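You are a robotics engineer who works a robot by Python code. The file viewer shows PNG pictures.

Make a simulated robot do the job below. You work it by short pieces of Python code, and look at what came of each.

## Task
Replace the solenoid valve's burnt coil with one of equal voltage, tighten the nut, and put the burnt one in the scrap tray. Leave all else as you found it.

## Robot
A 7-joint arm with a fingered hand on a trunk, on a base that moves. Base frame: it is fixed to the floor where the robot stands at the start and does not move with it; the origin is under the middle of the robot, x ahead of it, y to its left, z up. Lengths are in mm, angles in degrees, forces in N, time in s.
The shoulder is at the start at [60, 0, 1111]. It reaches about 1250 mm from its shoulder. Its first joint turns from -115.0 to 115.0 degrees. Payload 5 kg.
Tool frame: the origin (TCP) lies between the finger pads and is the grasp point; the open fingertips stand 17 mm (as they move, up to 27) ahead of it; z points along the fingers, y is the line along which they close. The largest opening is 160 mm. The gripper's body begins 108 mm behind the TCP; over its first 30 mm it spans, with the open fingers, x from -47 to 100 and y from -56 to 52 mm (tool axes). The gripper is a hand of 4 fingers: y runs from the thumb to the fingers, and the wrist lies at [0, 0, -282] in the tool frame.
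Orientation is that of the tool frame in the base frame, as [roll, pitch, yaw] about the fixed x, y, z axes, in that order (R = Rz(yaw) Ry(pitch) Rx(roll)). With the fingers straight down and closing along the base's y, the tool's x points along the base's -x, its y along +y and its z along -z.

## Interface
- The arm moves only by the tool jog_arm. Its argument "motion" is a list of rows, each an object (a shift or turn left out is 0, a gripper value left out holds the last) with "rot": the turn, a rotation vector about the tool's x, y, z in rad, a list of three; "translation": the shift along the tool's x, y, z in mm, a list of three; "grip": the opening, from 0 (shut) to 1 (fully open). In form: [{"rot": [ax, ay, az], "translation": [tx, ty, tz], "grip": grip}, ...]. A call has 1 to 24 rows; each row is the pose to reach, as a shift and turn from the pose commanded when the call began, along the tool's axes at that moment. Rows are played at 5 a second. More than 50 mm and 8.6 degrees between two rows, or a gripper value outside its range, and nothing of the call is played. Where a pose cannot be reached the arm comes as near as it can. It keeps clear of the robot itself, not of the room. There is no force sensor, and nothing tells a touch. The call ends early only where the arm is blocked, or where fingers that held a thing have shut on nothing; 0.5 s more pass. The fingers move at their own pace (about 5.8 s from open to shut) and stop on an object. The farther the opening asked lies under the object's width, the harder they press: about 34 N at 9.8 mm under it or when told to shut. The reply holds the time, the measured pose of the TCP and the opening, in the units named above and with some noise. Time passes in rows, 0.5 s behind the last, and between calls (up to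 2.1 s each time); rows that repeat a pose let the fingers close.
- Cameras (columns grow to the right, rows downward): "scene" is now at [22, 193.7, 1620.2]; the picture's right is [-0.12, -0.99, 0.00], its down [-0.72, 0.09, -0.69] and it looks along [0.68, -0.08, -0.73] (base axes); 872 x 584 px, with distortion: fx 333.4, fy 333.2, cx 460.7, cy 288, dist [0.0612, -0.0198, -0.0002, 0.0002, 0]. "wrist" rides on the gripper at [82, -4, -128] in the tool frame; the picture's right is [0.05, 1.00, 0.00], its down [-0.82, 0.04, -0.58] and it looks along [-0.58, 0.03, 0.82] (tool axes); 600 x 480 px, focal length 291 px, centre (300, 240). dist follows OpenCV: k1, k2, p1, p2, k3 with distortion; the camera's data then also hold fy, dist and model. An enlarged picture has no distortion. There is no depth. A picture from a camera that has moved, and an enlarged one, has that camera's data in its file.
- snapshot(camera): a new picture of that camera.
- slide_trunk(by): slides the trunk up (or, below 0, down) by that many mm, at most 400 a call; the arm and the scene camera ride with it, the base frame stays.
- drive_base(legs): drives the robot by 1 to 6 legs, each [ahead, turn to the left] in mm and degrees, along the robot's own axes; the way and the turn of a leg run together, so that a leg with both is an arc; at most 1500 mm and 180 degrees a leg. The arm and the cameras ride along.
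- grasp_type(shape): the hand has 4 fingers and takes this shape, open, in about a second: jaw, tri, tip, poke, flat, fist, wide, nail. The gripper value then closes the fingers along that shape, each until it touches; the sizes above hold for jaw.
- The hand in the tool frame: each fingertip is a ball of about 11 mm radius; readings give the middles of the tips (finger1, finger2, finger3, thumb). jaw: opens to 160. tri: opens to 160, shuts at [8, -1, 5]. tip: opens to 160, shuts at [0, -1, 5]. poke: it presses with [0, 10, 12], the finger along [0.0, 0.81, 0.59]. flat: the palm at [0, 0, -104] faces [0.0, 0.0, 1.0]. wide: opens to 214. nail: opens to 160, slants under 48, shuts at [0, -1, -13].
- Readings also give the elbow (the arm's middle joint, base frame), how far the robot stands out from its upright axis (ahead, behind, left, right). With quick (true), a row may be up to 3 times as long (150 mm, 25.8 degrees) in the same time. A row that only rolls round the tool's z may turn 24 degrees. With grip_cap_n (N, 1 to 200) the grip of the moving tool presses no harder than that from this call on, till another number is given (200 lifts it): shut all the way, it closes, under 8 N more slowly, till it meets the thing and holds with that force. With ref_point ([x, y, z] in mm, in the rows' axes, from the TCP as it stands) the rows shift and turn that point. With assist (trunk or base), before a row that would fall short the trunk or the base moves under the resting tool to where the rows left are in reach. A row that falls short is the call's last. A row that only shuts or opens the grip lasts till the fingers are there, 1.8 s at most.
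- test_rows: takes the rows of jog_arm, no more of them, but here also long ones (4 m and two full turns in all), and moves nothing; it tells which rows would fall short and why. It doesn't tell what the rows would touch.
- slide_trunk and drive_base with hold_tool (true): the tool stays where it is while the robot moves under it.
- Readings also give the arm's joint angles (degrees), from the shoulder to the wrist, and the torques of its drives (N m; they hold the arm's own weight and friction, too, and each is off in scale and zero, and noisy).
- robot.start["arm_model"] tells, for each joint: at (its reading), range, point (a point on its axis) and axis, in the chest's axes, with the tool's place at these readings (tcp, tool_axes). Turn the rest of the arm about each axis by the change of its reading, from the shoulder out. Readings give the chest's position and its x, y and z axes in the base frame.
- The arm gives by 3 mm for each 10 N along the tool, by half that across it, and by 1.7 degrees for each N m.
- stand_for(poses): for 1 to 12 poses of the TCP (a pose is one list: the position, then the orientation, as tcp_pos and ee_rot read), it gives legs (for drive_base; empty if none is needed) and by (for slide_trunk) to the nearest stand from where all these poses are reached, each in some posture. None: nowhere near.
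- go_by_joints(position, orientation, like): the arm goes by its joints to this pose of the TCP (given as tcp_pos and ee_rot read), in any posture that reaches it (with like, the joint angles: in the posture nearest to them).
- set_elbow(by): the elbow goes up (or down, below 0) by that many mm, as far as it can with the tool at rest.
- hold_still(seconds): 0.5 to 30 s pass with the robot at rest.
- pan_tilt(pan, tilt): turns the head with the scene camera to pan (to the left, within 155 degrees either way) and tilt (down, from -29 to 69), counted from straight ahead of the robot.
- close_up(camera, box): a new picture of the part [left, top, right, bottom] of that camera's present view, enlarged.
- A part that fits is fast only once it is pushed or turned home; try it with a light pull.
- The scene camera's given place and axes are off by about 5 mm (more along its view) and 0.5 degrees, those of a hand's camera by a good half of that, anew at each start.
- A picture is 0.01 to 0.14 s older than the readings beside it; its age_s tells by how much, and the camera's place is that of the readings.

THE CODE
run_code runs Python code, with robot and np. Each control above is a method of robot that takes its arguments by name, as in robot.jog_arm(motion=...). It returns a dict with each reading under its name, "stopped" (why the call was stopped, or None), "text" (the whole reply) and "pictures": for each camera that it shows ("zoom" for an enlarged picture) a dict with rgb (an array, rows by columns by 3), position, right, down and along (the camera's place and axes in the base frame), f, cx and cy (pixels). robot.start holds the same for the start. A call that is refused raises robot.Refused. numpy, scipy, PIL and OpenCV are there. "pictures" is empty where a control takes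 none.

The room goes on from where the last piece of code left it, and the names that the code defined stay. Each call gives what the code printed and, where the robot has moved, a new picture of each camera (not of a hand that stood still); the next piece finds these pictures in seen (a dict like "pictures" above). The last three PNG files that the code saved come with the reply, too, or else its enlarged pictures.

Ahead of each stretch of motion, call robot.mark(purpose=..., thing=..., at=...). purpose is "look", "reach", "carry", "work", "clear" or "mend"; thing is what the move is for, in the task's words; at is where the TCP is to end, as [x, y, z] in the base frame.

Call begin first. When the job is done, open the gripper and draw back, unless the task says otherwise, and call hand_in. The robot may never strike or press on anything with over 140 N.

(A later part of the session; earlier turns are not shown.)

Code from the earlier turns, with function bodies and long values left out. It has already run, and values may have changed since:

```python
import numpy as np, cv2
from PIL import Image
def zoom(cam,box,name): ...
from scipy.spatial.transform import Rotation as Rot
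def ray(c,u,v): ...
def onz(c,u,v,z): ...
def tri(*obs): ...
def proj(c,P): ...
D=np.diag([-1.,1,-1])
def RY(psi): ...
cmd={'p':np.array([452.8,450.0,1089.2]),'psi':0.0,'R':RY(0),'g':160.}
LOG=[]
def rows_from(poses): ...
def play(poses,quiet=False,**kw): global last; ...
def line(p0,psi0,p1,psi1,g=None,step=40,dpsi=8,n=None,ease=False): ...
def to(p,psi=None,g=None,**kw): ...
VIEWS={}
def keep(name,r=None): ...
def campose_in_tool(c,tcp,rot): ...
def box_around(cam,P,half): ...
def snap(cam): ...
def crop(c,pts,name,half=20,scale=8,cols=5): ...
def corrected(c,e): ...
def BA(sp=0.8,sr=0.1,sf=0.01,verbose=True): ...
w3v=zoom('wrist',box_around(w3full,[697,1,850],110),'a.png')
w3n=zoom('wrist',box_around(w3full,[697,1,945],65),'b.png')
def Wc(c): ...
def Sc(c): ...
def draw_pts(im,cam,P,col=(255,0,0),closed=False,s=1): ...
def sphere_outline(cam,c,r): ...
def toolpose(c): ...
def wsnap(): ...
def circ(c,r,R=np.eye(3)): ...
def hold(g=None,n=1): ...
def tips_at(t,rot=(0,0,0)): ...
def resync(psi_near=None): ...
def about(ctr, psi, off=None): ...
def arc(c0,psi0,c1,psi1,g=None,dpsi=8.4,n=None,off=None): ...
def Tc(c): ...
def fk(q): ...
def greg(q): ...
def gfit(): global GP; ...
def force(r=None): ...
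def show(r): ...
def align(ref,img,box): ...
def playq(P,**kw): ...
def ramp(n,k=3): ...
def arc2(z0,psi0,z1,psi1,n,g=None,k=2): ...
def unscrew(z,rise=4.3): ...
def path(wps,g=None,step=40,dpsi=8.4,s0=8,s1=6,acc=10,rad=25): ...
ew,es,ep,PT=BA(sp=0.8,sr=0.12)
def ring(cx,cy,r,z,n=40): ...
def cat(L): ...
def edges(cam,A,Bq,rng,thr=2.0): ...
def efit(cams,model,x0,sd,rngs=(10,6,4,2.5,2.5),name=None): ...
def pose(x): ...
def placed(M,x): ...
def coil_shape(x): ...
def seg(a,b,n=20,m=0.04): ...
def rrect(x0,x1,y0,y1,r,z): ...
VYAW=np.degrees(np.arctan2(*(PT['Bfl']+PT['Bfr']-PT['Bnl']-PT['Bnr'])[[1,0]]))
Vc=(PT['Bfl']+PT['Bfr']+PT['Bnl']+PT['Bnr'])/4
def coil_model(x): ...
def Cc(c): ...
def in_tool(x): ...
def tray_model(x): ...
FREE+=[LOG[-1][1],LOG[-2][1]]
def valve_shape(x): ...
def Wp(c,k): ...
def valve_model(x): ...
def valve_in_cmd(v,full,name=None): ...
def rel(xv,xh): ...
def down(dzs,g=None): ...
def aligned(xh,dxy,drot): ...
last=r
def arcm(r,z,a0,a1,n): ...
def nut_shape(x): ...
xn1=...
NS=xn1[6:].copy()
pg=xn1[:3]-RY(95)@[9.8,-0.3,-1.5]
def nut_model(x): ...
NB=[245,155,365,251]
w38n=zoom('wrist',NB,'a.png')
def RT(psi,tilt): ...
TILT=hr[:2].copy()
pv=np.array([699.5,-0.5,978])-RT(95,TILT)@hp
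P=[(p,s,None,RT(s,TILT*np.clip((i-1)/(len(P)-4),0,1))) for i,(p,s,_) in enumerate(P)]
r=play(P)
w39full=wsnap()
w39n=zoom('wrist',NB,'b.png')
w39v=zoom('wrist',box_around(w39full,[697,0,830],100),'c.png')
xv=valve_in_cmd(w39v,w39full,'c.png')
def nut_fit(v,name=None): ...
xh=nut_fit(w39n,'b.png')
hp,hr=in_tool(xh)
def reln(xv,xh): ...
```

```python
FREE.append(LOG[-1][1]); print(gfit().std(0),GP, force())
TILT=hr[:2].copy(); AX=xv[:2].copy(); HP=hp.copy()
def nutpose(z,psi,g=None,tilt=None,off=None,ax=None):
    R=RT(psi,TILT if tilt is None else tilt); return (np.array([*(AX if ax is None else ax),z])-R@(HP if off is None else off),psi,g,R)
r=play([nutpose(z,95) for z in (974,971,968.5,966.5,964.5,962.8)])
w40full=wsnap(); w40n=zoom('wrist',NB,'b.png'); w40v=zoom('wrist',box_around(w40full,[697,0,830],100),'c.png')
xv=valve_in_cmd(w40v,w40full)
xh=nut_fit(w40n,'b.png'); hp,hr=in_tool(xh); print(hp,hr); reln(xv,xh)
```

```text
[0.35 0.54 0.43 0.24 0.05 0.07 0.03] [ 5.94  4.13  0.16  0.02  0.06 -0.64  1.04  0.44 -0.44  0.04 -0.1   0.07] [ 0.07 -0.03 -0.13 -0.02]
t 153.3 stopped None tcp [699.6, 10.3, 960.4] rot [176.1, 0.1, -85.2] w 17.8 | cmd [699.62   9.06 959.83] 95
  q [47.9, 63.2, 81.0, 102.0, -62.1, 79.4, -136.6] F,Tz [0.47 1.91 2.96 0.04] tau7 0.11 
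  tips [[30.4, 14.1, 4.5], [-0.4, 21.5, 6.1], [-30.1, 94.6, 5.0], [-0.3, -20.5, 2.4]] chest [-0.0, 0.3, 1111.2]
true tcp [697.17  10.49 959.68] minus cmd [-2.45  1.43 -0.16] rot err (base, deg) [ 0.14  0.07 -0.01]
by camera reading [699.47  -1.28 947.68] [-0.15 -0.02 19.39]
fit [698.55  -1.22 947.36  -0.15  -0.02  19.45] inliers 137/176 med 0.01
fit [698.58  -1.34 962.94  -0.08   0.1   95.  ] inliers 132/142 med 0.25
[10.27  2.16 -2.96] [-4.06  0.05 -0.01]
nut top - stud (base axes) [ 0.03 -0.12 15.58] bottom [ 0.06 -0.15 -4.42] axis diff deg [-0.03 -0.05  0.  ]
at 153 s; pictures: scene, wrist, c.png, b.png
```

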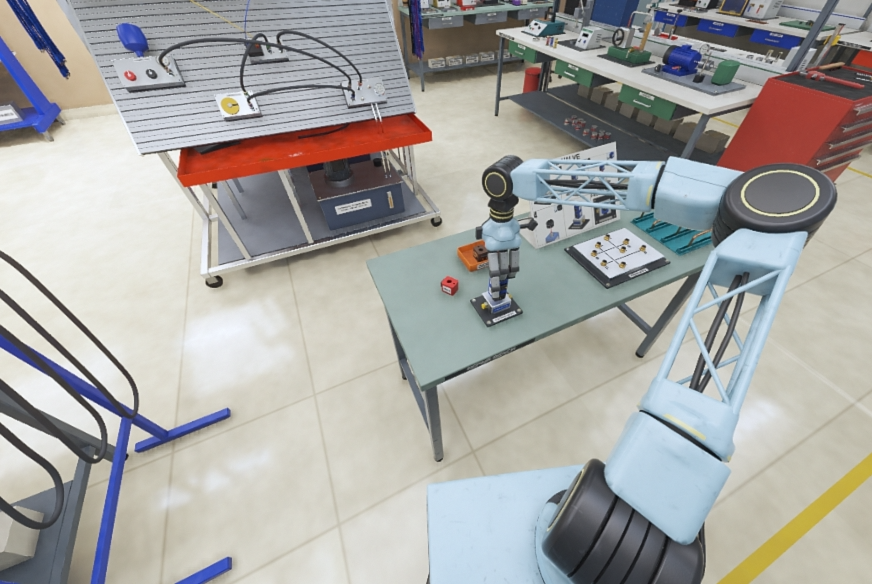

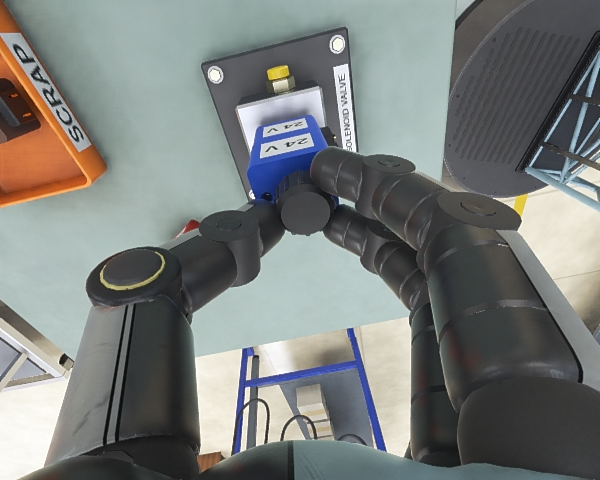

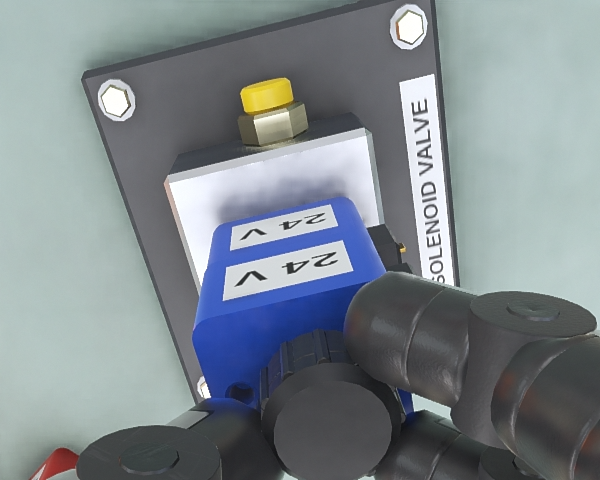

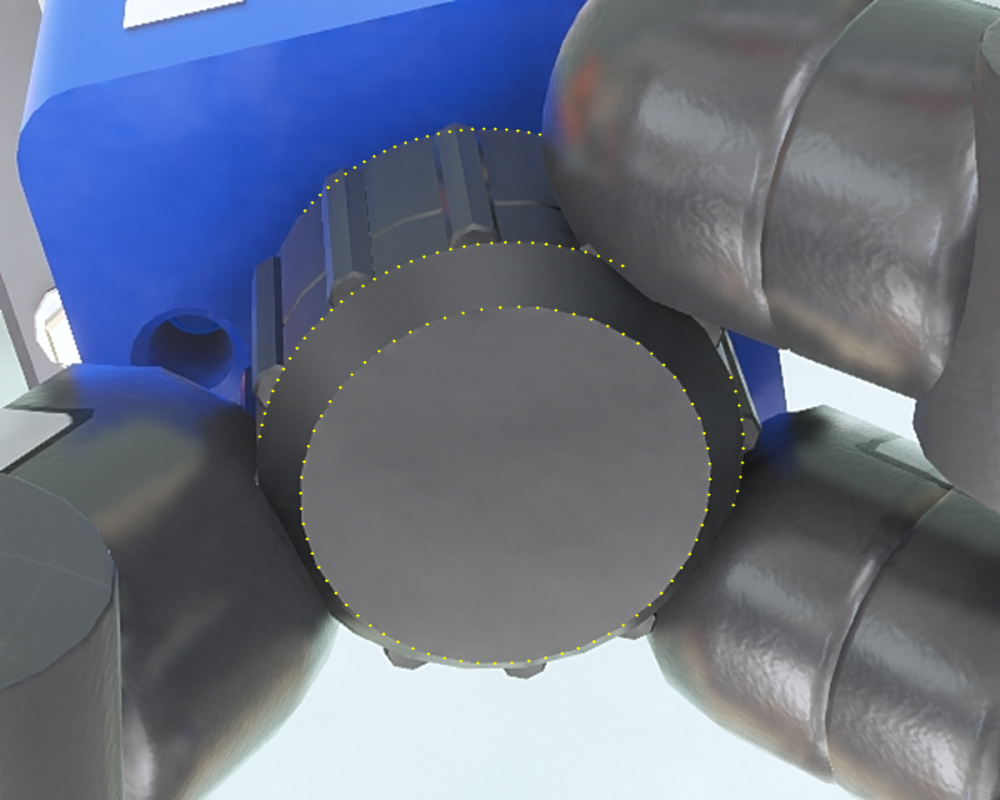

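```python
AX=np.array([698.7,-0.7]); HP=hp.copy(); TILT=hr[:2].copy()
def turn(z0,s0,z1,s1,n,k=2,**kw): return [nutpose(z0+(z1-z0)*s,s0+(s1-s0)*s,**kw) for s in ramp(n,k)]
robot.mark(purpose='work',thing='nut',at=[float(v) for v in nutpose(961,-265)[0]])
r=play(turn(962.2,95,961.6,-25,16))
assert not r['stopped']
def nut_state(tag):
    global hp,hr,xv,xh
    f=wsnap(); n=zoom('wrist',NB,'b.png'); v=zoom('wrist',box_around(f,[697,0,830],115),'c.png')
    xv=valve_in_cmd(v,f); xh=nut_fit(n,'b.png'); hp,hr=in_tool(xh); print(hp,hr); reln(xv,xh); VIEWS[tag]=(f,n,v)
nut_state('n1')
P=turn(961.6,-25,960.9,-265,17); print(robot.test_rows(motion=rows_from(P))['text'])
```

```text
t 156.9 stopped None tcp [706.8, -7.1, 959.0] rot [175.9, -0.1, 154.8] w 18.6 | cmd [707.19  -6.8  958.51] -25.0
  q [46.8, 46.7, 64.0, 105.1, -46.1, 57.3, -29.5] F,Tz [-0.15 -0.19  5.29  0.04] tau7 0.11 
  tips [[30.0, 12.8, 4.9], [-0.5, 21.7, 5.1], [-30.1, 94.6, 5.0], [0.1, -19.1, 3.5]] chest [-0.1, 0.4, 1111.0]
true tcp [705.2   -5.47 959.02] minus cmd [-1.99  1.33  0.51] rot err (base, deg) [ 0.13  0.04 -0.07]
by camera reading [698.99  -1.19 946.97] [-0.14  0.01 19.45]
fit [699.04  -1.   947.07  -0.13   0.01  19.33] inliers 151/176 med 0.0
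fit [698.74  -0.68 962.17  -0.1   -0.23 -25.  ] inliers 133/142 med 0.25
[10.23  2.23 -3.53] [-4.16 -0.18  0.02]
nut top - stud (base axes) [-0.29  0.32 15.11] bottom [-0.23  0.26 -4.89] axis diff deg [-0.13  0.06 -0.  ]
would fall short: row 13 (row 13: joint 7 at its end (1 is at the shoulder); short by 2.0 mm and 6.0 degrees; another posture of the arm reaches the last pose; with assist the robot looks for a place from which the rows are in reach)
fingertips at the last pose, as now bent (base frame): [[689.0, -21.0, 954.0], [677.0, 8.0, 954.0], [602.0, 31.0, 960.0], [718.0, 11.0, 954.0]]
at 157 s; pictures: scene, wrist, c.png, b.png
```

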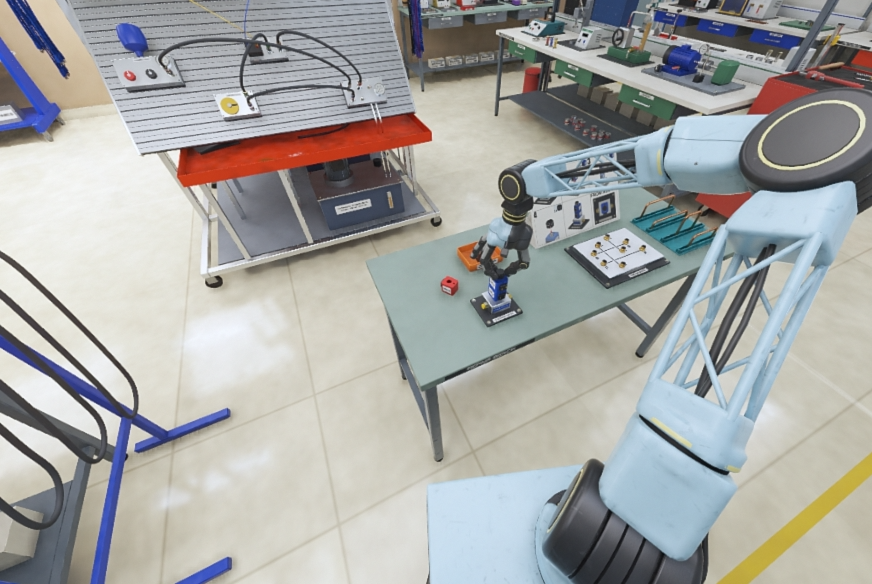

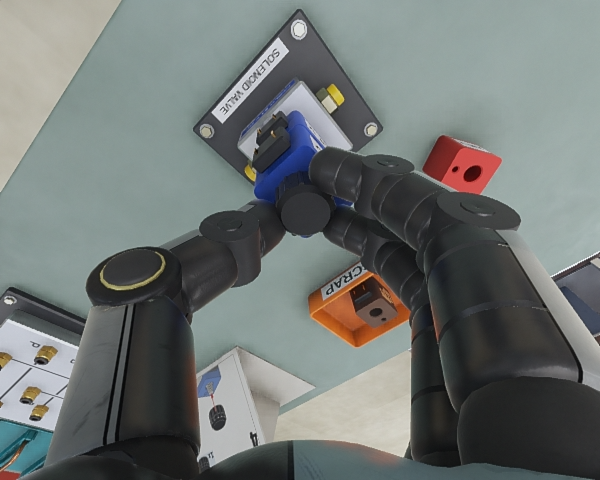

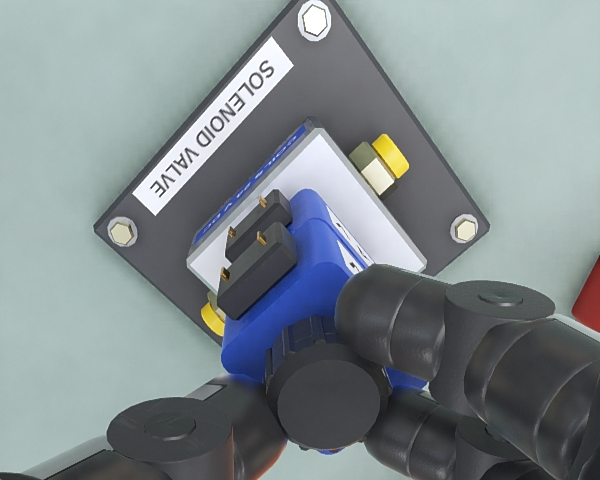

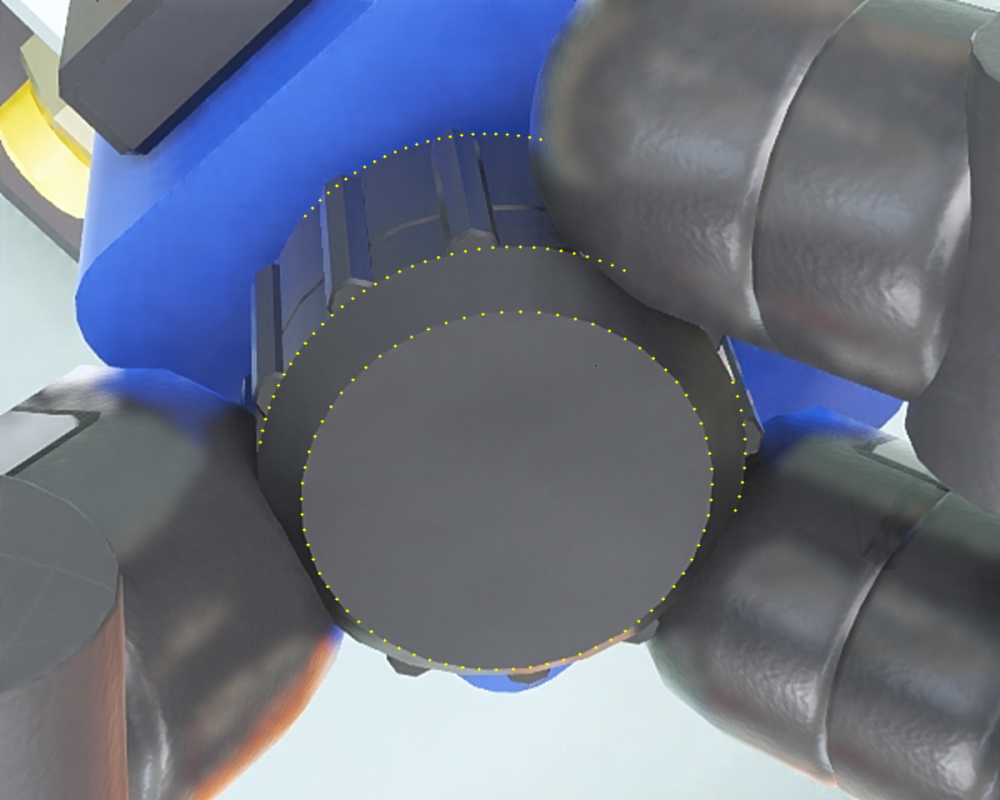

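```python
robot.mark(purpose='work',thing='nut',at=[float(v) for v in nutpose(961.3,-205)[0]])
r=play(turn(961.6,-25,961.3,-205,13),quick=True)
if r['stopped']: resync()
print([l for l in r['text'].split('\n') if 'allow' in l or 'elbow' in l])
nut_state('n2')
```

```text
t 160.0 stopped None tcp [690.0, 5.8, 957.6] rot [175.9, 0.1, -25.2] w 18.4 | cmd [690.21   5.4  958.21] -205.0
  q [13.1, 29.9, 19.7, 105.3, -17.4, 49.7, 131.1] F,Tz [-1.65 -0.08 -0.44 -0.  ] tau7 0.08 
  tips [[30.0, 12.8, 4.9], [-0.5, 21.7, 5.1], [-30.1, 94.6, 5.0], [0.1, -19.1, 3.5]] chest [-0.0, 0.2, 1111.0]
['elbow: [340.8, -48.4, 1521.1]', "joints allow a turn about the tool's z of: [110.0, -340.0]"]
true tcp [688.69   5.62 958.49] minus cmd [-1.52  0.22  0.28] rot err (base, deg) [-0.1   0.01 -0.06]
by camera reading [698.53  -0.01 947.21] [ 0.09 -0.04 19.45]
fit [698.62  -0.49 947.3    0.09  -0.04  19.47] inliers 107/176 med 0.24
fit [698.7   -0.61 961.78  -0.08  -0.13 154.98] inliers 123/142 med 0.25
[10.23  2.11 -3.44] [-4.14 -0.07 -0.01]
nut top - stud (base axes) [ 0.08 -0.12 14.48] bottom [ 0.05 -0.08 -5.52] axis diff deg [ 0.09 -0.03 -0.  ]
at 160 s; pictures: scene, wrist, c.png, b.png
```

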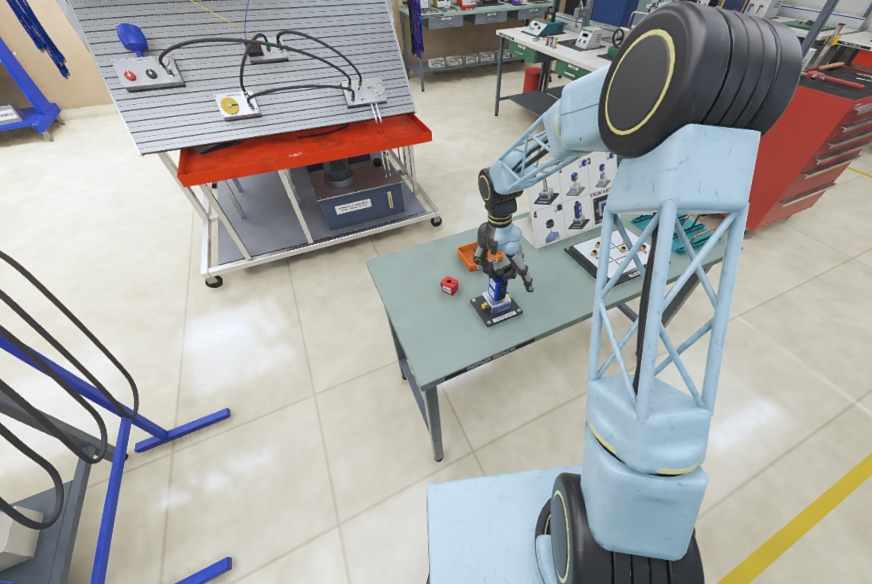

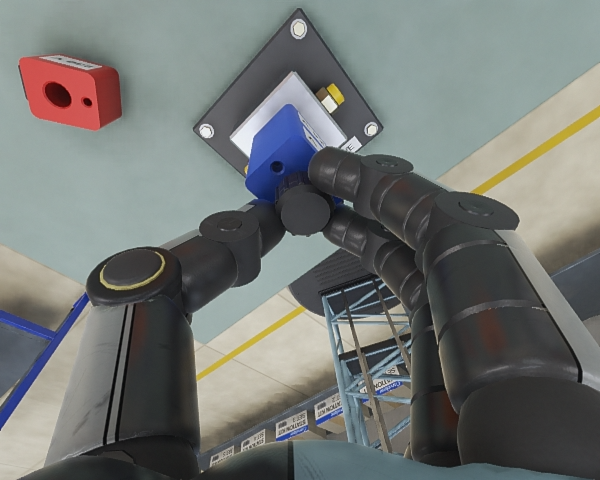

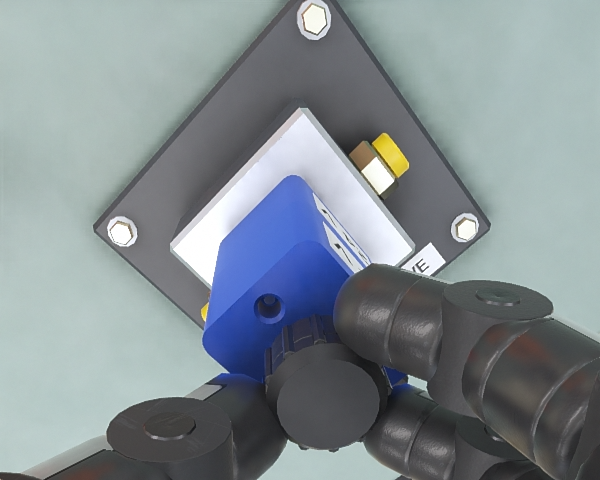

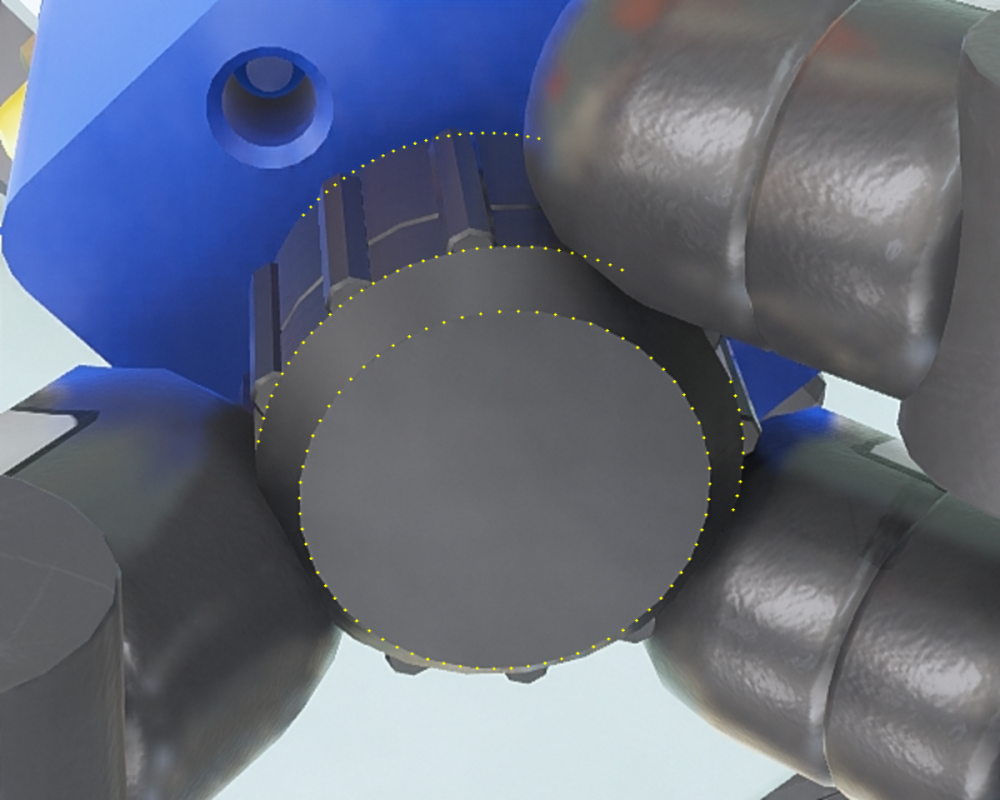

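```python
# height of the tight nut at the start, by the same measure
sv=efit([Wc(w3v)],valve_model,[*Vc[:2],947.5,0,0,VYAW],[2,2,2,.06,.06,1],rngs=(8,6,4,2.5,2.5))
sn=efit([Wc(w3n)],nut_model,[*PT['nut'],0,0,109.5],[2,2,2,.1,.1,.01],rngs=(8,5,3,2.5,2.5)); reln(sv,sn)
OFF=np.array([9.7,-0.6,-1.3]); Z0=np.zeros(2); AX=np.array([698.5,-0.3])
def regrip(z,s1,n=18,tilt0=Z0,off0=None):
    global HP,TILT,hp,hr
    s0=cmd['psi']; off0=OFF if off0 is None else off0
    robot.mark(purpose='reach',thing='nut',at=[float(v) for v in nutpose(z,s1,tilt=Z0,off=OFF)[0]])
    P=[(cmd['p'].copy(),s0,48,cmd['R'])]
    for s in ramp(n,2):
        b=min(1,s*3); P.append(nutpose(z,s0+(s1-s0)*s,tilt=tilt0*(1-b),off=off0*(1-b)+OFF*b))
    P.append((P[-1][0],s1,0,P[-1][3]))
    r=play(P,quick=True); HP=OFF.copy(); TILT=Z0.copy(); hp=OFF+[0,0,-1]; hr=np.zeros(3)
    if r['stopped']: resync()
    assert not r['stopped'] and 13<r['width']<22
regrip(962.0,105,17,tilt0=TILT.copy(),off0=HP.copy())
nut_state('n3')
robot.mark(purpose='work',thing='nut',at=[float(v) for v in nutpose(959.8,-255)[0]])
r=play(turn(961.5,105,959.8,-255,24),quick=True)
if r['stopped']: resync()
nut_state('n4')
```

```text
fit [696.46   0.27 947.24   0.     0.01  19.44] inliers 167/176 med 0.02
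fit [696.65  -0.3  957.76   0.    -0.04 109.5 ] inliers 127/142 med 0.23
nut top - stud (base axes) [ 0.19 -0.57 10.52] bottom [ 0.19 -0.55 -9.48] axis diff deg [ 0.01 -0.04 -0.  ]
t 167.8 stopped None tcp [695.4, 9.3, 958.9] rot [-179.8, 0.0, -75.0] w 18.9 | cmd [695.41   8.91 960.7 ] 105
  q [50.3, 62.8, 82.4, 105.8, -65.3, 76.2, -144.3] F,Tz [ 2.04 -0.18 -2.81  0.03] tau7 0.11 
  tips [[29.6, 10.5, 4.8], [-0.4, 21.1, 4.8], [-29.9, 95.9, 3.1], [-0.6, -22.0, 2.9]] chest [0.4, 0.1, 1111.2]
true tcp [694.02   8.52 960.95] minus cmd [-1.39 -0.39  0.25] rot err (base, deg) [-0.03 -0.03  0.06]
by camera reading [698.38   0.57 947.24] [ 0.04  0.02 19.32]
fit [698.2    0.3  948.47   0.03   0.02  19.36] inliers 133/176 med 0.04
fit [698.13   0.09 962.91  -0.03  -0.1  105.  ] inliers 126/142 med 0.23
[ 9.23 -0.34 -2.21] [-0.03 -0.1   0.  ]
nut top - stud (base axes) [-0.07 -0.21 14.43] bottom [-0.07 -0.17 -5.57] axis diff deg [-0.03 -0.09 -0.  ]
t 173.1 stopped None tcp [695.4, 8.2, 959.3] rot [180.0, 0.0, -75.3] w 18.2 | cmd [695.41   8.91 958.5 ] -255.0
  q [4.6, 28.5, 6.8, 105.8, -4.4, 46.0, 169.7] F,Tz [ 3.32 -0.52 -2.35  0.05] tau7 0.12 
  tips [[29.8, 7.3, 4.7], [0.4, 19.9, 4.5], [-30.3, 94.9, 4.7], [-0.6, -22.0, 2.9]] chest [0.5, 0.6, 1111.4]
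true tcp [693.63   8.11 958.46] minus cmd [-1.78 -0.81 -0.04] rot err (base, deg) [ 0.1   0.05 -0.15]
by camera reading [698.82   0.98 947.56] [-0.11 -0.01 19.54]
fit [698.19   0.49 948.05  -0.11  -0.01  19.11] inliers 132/176 med 0.03
fit [697.95   0.08 960.76  -0.17  -0.   105.  ] inliers 124/142 med 0.24
[ 9.19 -0.17 -2.26] [-0.17 -0.    0.  ]
nut top - stud (base axes) [-0.24 -0.41 12.71] bottom [-0.19 -0.39 -7.29] axis diff deg [-0.12 -0.15 -0.  ]
at 173 s; pictures: scene, wrist, c.png, b.png
```

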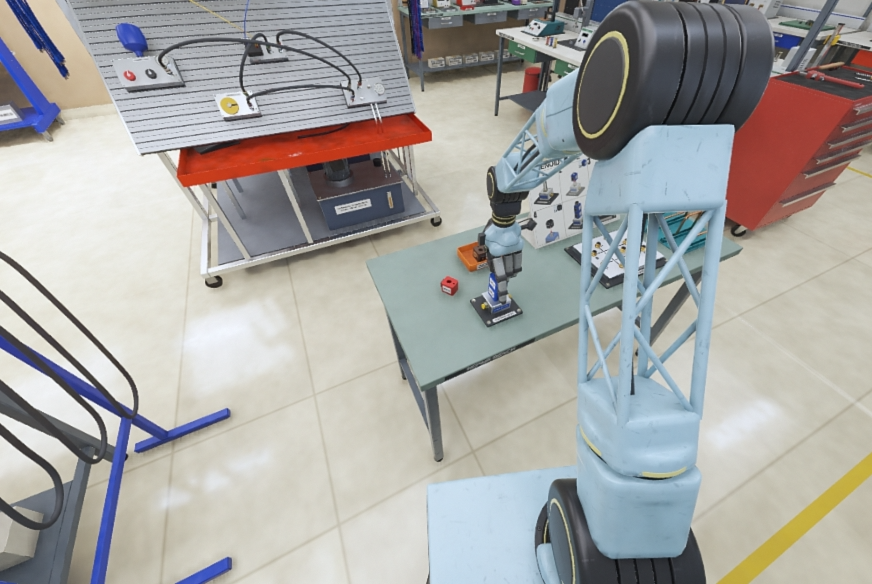

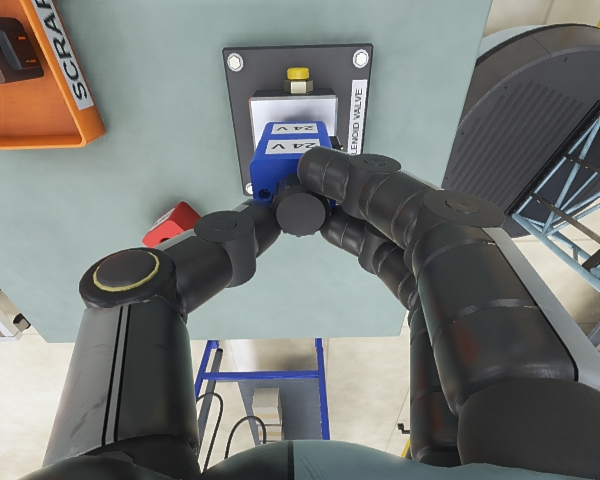

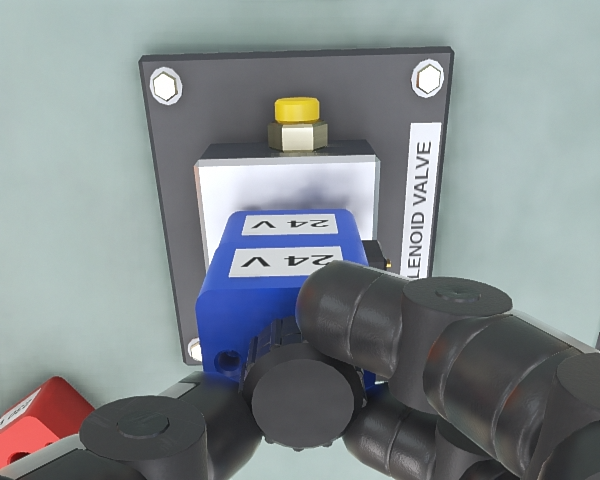

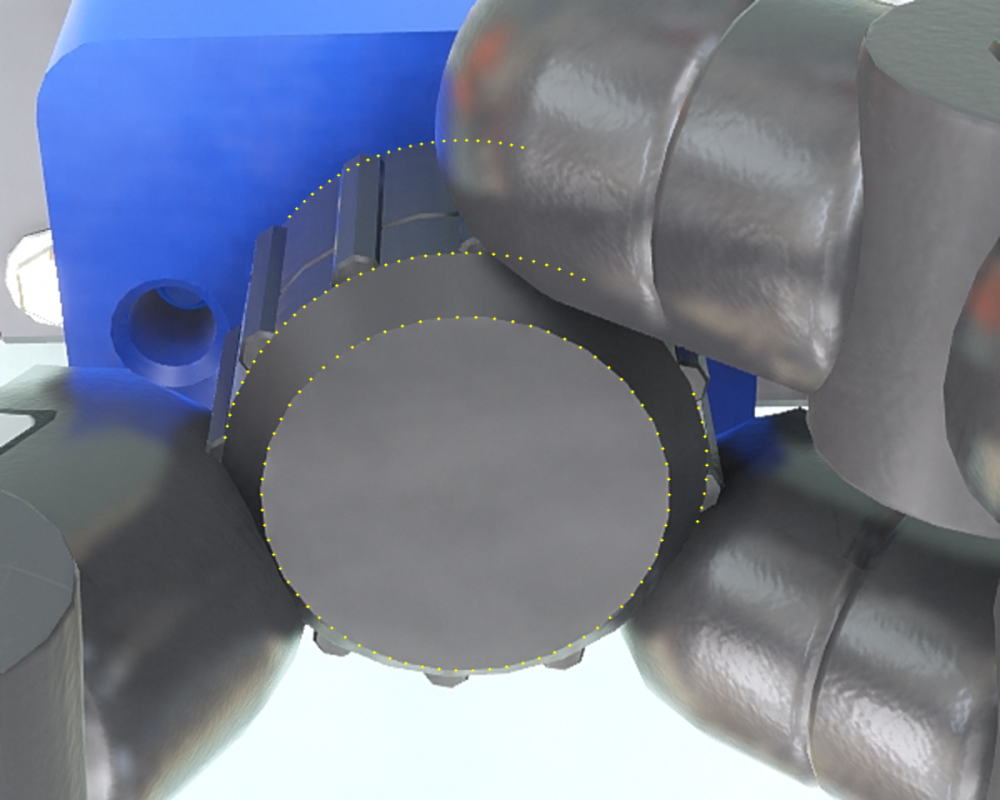

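```python
OFF=np.array([9.9,-0.4,-1.0]); AX=np.array([698.4,0.0])
regrip(960.6,115,19)
nut_state('n5')
robot.mark(purpose='work',thing='nut',at=[float(v) for v in nutpose(958.6,-245)[0]])
r=play(turn(960.2,115,958.6,-245,24),quick=True)
if r['stopped']: resync()
nut_state('n6')
Image.fromarray(np.hstack([VIEWS['n5'][1]['rgb'],VIEWS['n6'][1]['rgb']])).save('a.png')
```

```text
t 180.8 stopped None tcp [693.8, 9.4, 960.7] rot [179.9, 0.2, -65.2] w 16.7 | cmd [693.85   8.8  959.6 ] 115
  q [50.3, 61.8, 81.5, 106.1, -64.2, 75.1, -154.6] F,Tz [-0.23  2.52 -3.67 -0.02] tau7 0.05 
  tips [[30.0, 11.4, 5.7], [0.0, 19.6, 6.6], [-29.8, 113.1, -4.9], [-0.6, -22.0, 2.9]] chest [0.2, 0.3, 1111.6]
true tcp [690.81   8.97 960.06] minus cmd [-3.04  0.16  0.46] rot err (base, deg) [ 0.1   0.2  -0.18]
by camera reading [700.12   0.01 947.08] [-0.16 -0.16 19.56]
fit [699.03  -0.76 947.45  -0.17  -0.16  19.57] inliers 142/176 med 0.03
fit [699.25  -0.89 960.68  -0.    -2.16 115.  ] inliers 95/142 med 0.44
[11.07 -0.8  -1.08] [-0.   -2.16  0.  ]
nut top - stud (base axes) [ 0.22 -0.13 13.23] bottom [-0.1   0.55 -6.76] axis diff deg [ 1.11 -2.07 -0.04]
t 186.1 stopped None tcp [693.4, 10.1, 958.4] rot [-179.9, 0.1, -65.1] w 16.5 | cmd [693.85   8.8  957.6 ] -245.0
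  q [4.7, 28.3, 7.0, 106.1, -4.4, 45.9, 159.7] F,Tz [-0.67  3.39  0.28  0.03] tau7 0.1 
  tips [[30.1, 11.1, 5.1], [-0.7, 18.1, 6.1], [-29.7, 95.0, 5.1], [-0.6, -22.0, 2.9]] chest [0.2, 0.4, 1110.9]
true tcp [691.23  10.22 958.03] minus cmd [-2.62  1.42  0.43] rot err (base, deg) [ 0.1   0.15 -0.09]
by camera reading [699.67  -1.25 947.11] [-0.14 -0.1  19.47]
fit [699.26  -0.59 947.61  -0.14  -0.1   19.41] inliers 139/176 med 0.02
fit [699.36  -1.01 958.95  -0.08  -0.   115.  ] inliers 125/142 med 0.26
[11.23 -0.85 -1.35] [-0.08 -0.    0.  ]
nut top - stud (base axes) [ 0.1  -0.43 11.34] bottom [ 0.13 -0.42 -8.66] axis diff deg [ 0.07 -0.14  0.  ]
at 186 s; pictures: scene, wrist, c.png, b.png, a.png
```

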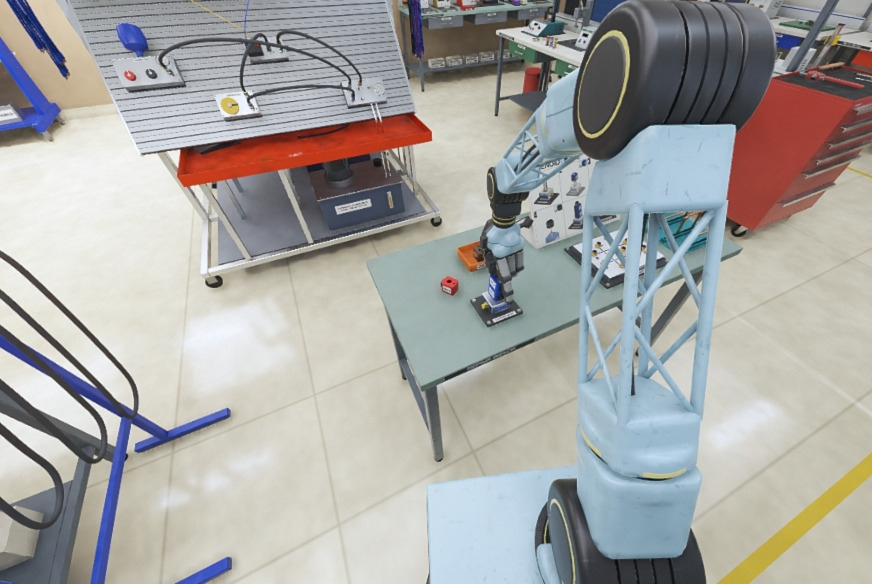

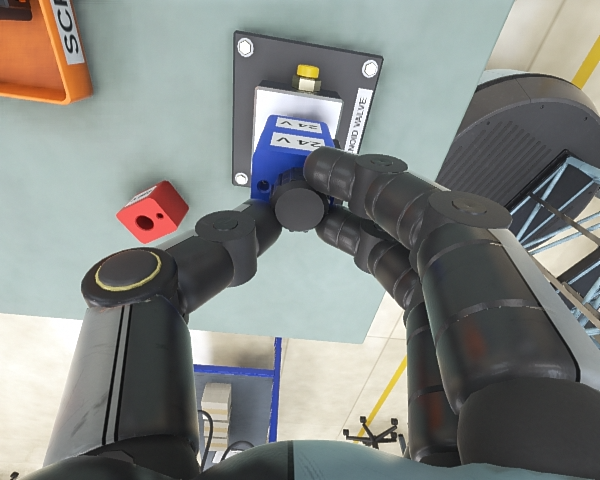

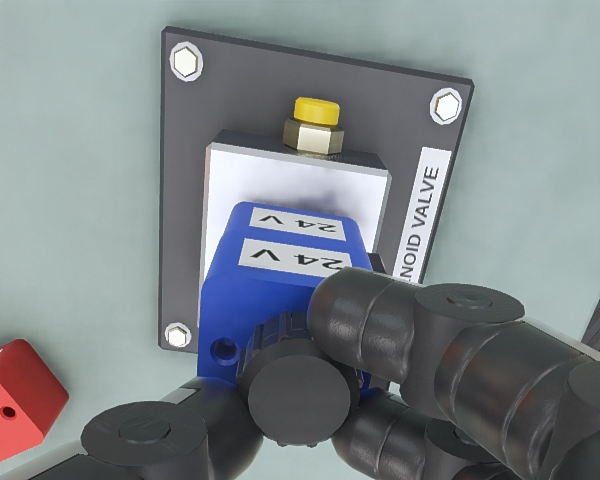

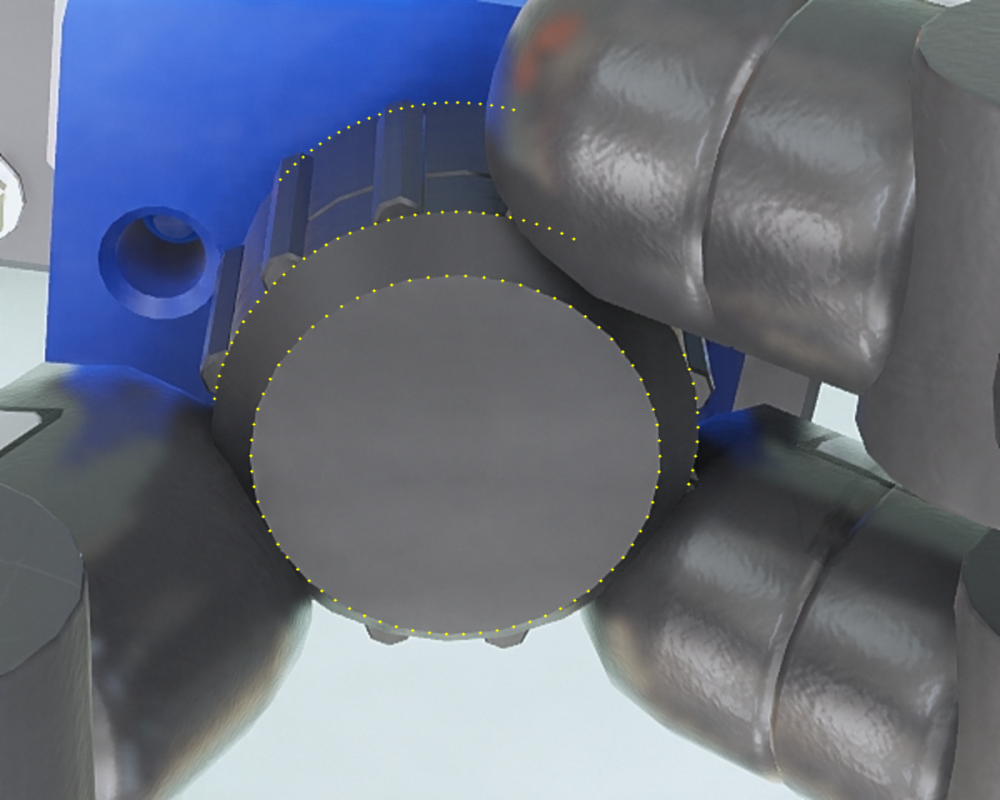

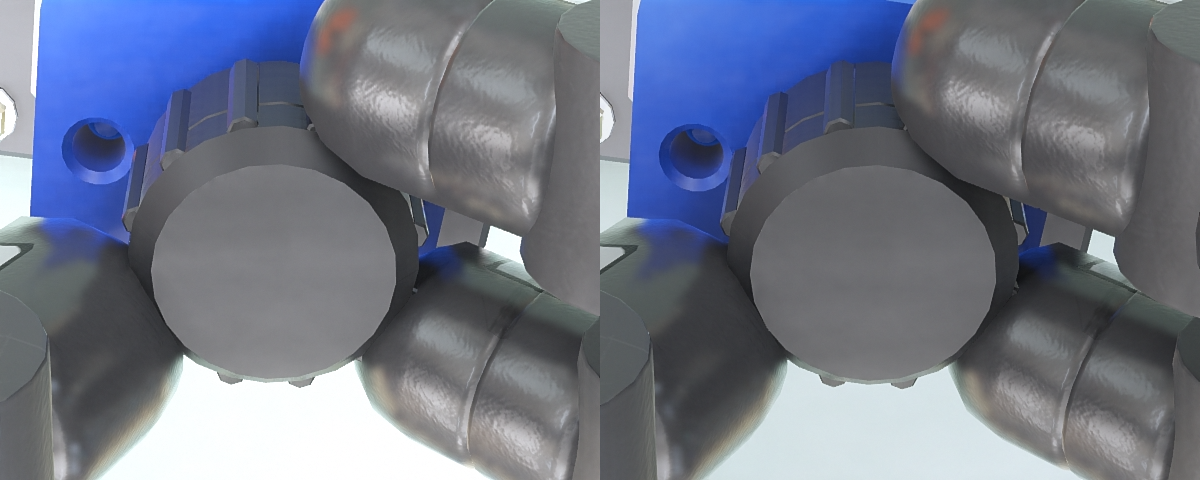

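```python
OFF=np.array([9.7,-0.4,-1.0]); AX=np.array([698.7,-0.1])
regrip(959.0,50,16)
nut_state('n7')
robot.mark(purpose='work',thing='nut',at=[float(v) for v in nutpose(958,-150)[0]])
r=play(turn(958.8,50,958.3,-70,9),quick=True)
assert not r['stopped']
seq=[zoom('wrist',NB,'t.png')]
while force()[3]<0.2 and cmd['psi']>-215:
    s=cmd['psi']; r=play([nutpose(958.2,s-8.3*k) for k in (1,2,3)],quiet=True)
    print(round(cmd['psi']),r['ee_rot'],r['width'],force())
    seq.append(zoom('wrist',NB,'t.png'))
    if r['stopped']: resync(); break
nut_state('n8')
Image.fromarray(np.hstack([cv2.resize(s['rgb'],None,fx=.6,fy=.6) for s in [VIEWS['n7'][1]]+seq[-3:]])).save('a.png')
```

```text
t 193.4 stopped None tcp [704.5, 7.8, 958.2] rot [-180.0, 0.0, -130.0] w 19.4 | cmd [704.63   7.59 958.  ] 50
  q [47.0, 53.6, 72.1, 104.4, -56.2, 67.1, -95.5] F,Tz [ 0.31  0.61 -2.45 -0.03] tau7 0.05 
  tips [[30.1, 11.1, 5.1], [0.5, 20.9, 6.1], [-29.9, 107.7, -1.3], [0.1, -23.2, 3.1]] chest [-0.3, 0.5, 1112.3]
true tcp [702.25   7.88 959.21] minus cmd [-2.38  0.29  1.21] rot err (base, deg) [ 0.14 -0.06  0.02]
by camera reading [699.37  -0.14 946.31] [-0.11  0.11 19.36]
fit [699.15   0.02 946.96  -0.11   0.1   19.32] inliers 154/176 med 0.0
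fit [698.84  -0.2  958.25  -0.12   0.02  50.  ] inliers 125/142 med 0.24
[ 9.69 -0.57 -0.25] [-0.12  0.02  0.  ]
nut top - stud (base axes) [-0.31 -0.21 11.29] bottom [-0.28 -0.25 -8.71] axis diff deg [-0.14 -0.04  0.  ]
t 195.6 stopped None tcp [703.5, -10.3, 958.2] rot [179.8, -0.2, 109.9] w 19.1 | cmd [702.39  -9.08 957.3 ] -70.0
  q [37.2, 38.4, 49.4, 104.8, -35.7, 53.6, 8.3] F,Tz [-0.83 -1.83  0.    0.01] tau7 0.09 
  tips [[30.0, 9.7, 5.1], [0.2, 19.7, 6.2], [-30.0, 99.6, 2.1], [0.6, -22.1, 2.6]] chest [0.4, 0.0, 1110.9]
-95 [179.7, 0.0, 84.8] 19.1 [ 0.25 -3.25  0.    0.01]
-120 [179.9, -0.2, 60.4] 19.1 [-1.34 -0.45 -0.83  0.04]
-145 [-180.0, -0.1, 35.5] 19.1 [-1.6  -1.76 -0.59 -0.03]
-170 [-180.0, 0.1, 10.4] 18.9 [-0.68  0.68  0.75  0.  ]
-195 [-179.9, -0.1, -14.6] 18.8 [-2.51  0.59 -0.39 -0.03]
-219 [179.8, -0.3, -39.5] 18.8 [0.46 1.52 0.08 0.07]
true tcp [688.81   6.07 958.1 ] minus cmd [-2.14  0.32  0.9 ] rot err (base, deg) [-0.25 -0.09  0.03]
by camera reading [699.13  -0.1  946.56] [ 0.26 -0.   19.35]
fit [699.07   0.46 947.02   0.26  -0.    19.16] inliers 114/176 med 0.21
fit [699.22  -0.1  957.3   -0.23  -0.41 140.6 ] inliers 123/142 med 0.25
[10.1  -0.73 -0.1 ] [-0.23 -0.41  0.  ]
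nut top - stud (base axes) [ 0.16 -0.56 10.28] bottom [ 0.1  -0.41 -9.72] axis diff deg [ 0.09 -0.19 -0.  ]
at 202 s; pictures: scene, wrist, c.png, b.png, a.png
```

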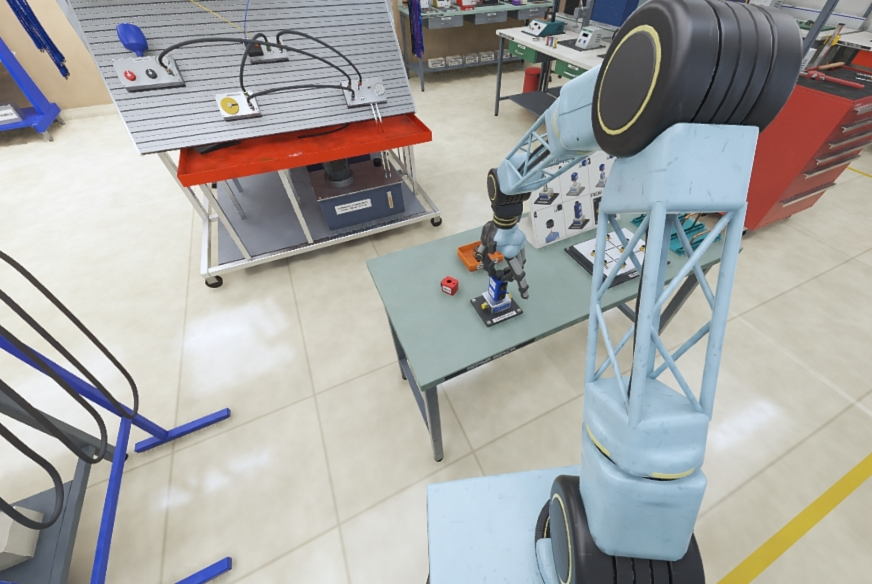

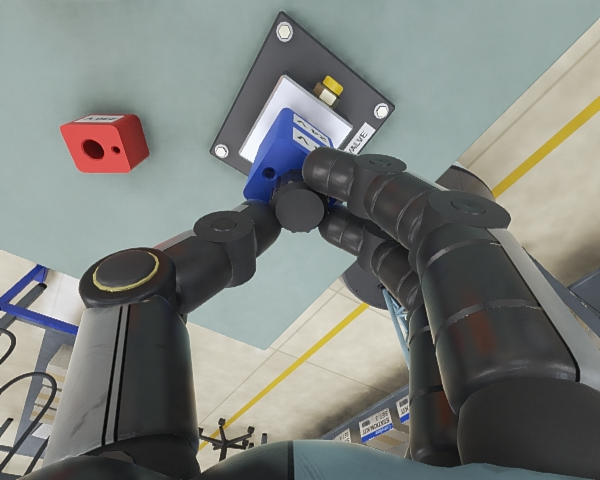

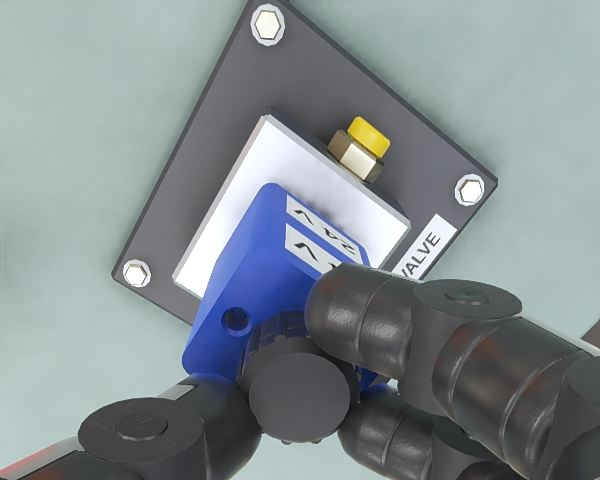

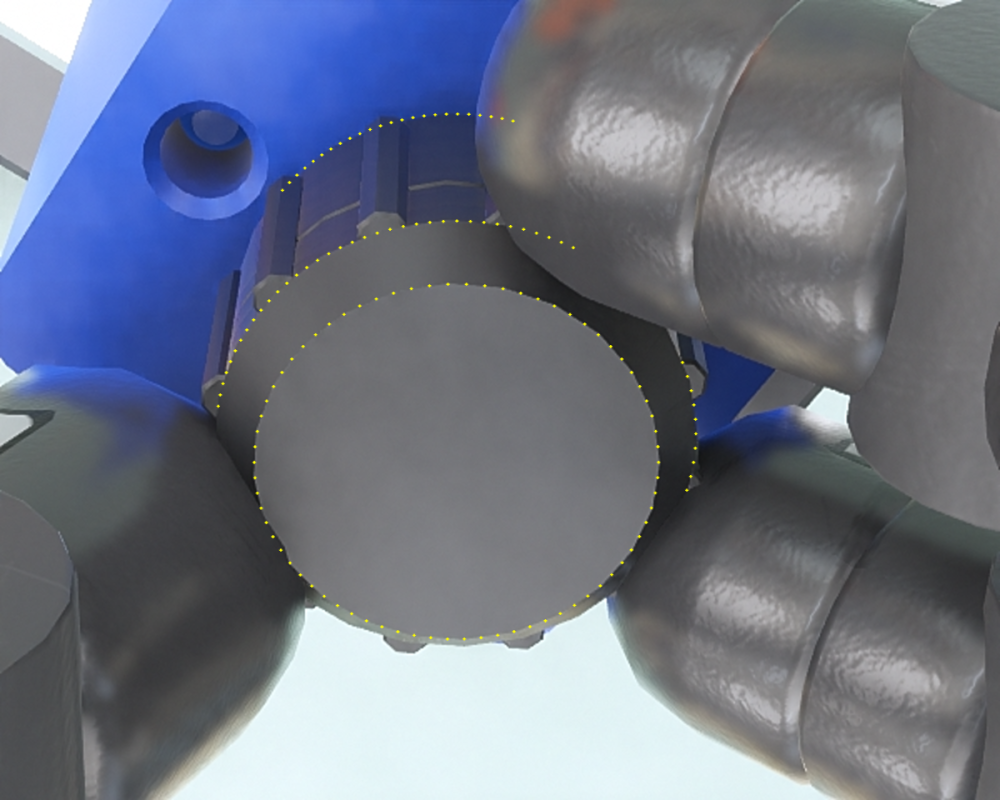

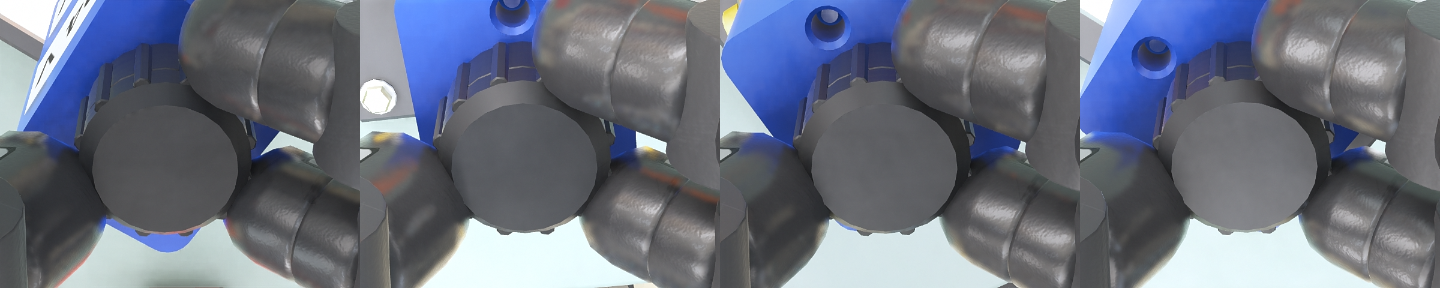

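```python
print([l for l in last['text'].split('\n') if 'allow' in l or 'joint ang' in l])
seq=[VIEWS['n8'][1]]
while force()[3]<0.3 and last['joint angles'][6]<160:
    s=cmd['psi']; r=play([nutpose(958.1,s-5*k) for k in (1,2,3)],quiet=True)
    print(round(cmd['psi']),r['ee_rot'],r['width'],force(),r['joint angles'][6],r['joint torques'][6])
    seq.append(zoom('wrist',NB,'t.png'))
    if r['stopped']: resync(); break
nut_state('n9')
Image.fromarray(np.hstack([cv2.resize(s['rgb'],None,fx=.7,fy=.7) for s in seq[-4:]])).save('a.png')
```

```text
['joint angles: [9.7, 28.3, 13.2, 106.8, -9.1, 45.8, 137.8]', "joints allow a turn about the tool's z of: [90.0, -350.0]"]
-234 [179.7, -0.1, -54.2] 18.3 [-1.67 -0.12 -2.82  0.06] 151.3 0.13
-249 [179.6, 0.0, -69.3] 18.6 [-1.02  0.86  0.23  0.14] 164.3 0.2
true tcp [692.69   8.58 957.9 ] minus cmd [-2.22 -0.26  0.8 ] rot err (base, deg) [-0.3   0.49  0.19]
by camera reading [699.29   0.47 946.69] [ 0.12 -0.56 19.19]
fit [698.45  -0.55 946.88   0.12  -0.56  18.64] inliers 142/176 med 0.01
fit [698.75  -0.95 956.94  -0.37  -0.29 110.6 ] inliers 121/142 med 0.25
[10.52 -0.15  0.16] [-0.37 -0.29  0.  ]
nut top - stud (base axes) [ 0.3  -0.41 10.06] bottom [ 0.39 -0.27 -9.93] axis diff deg [ 0.24 -0.11  0.  ]
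at 204 s; pictures: scene, wrist, c.png, b.png, a.png
```

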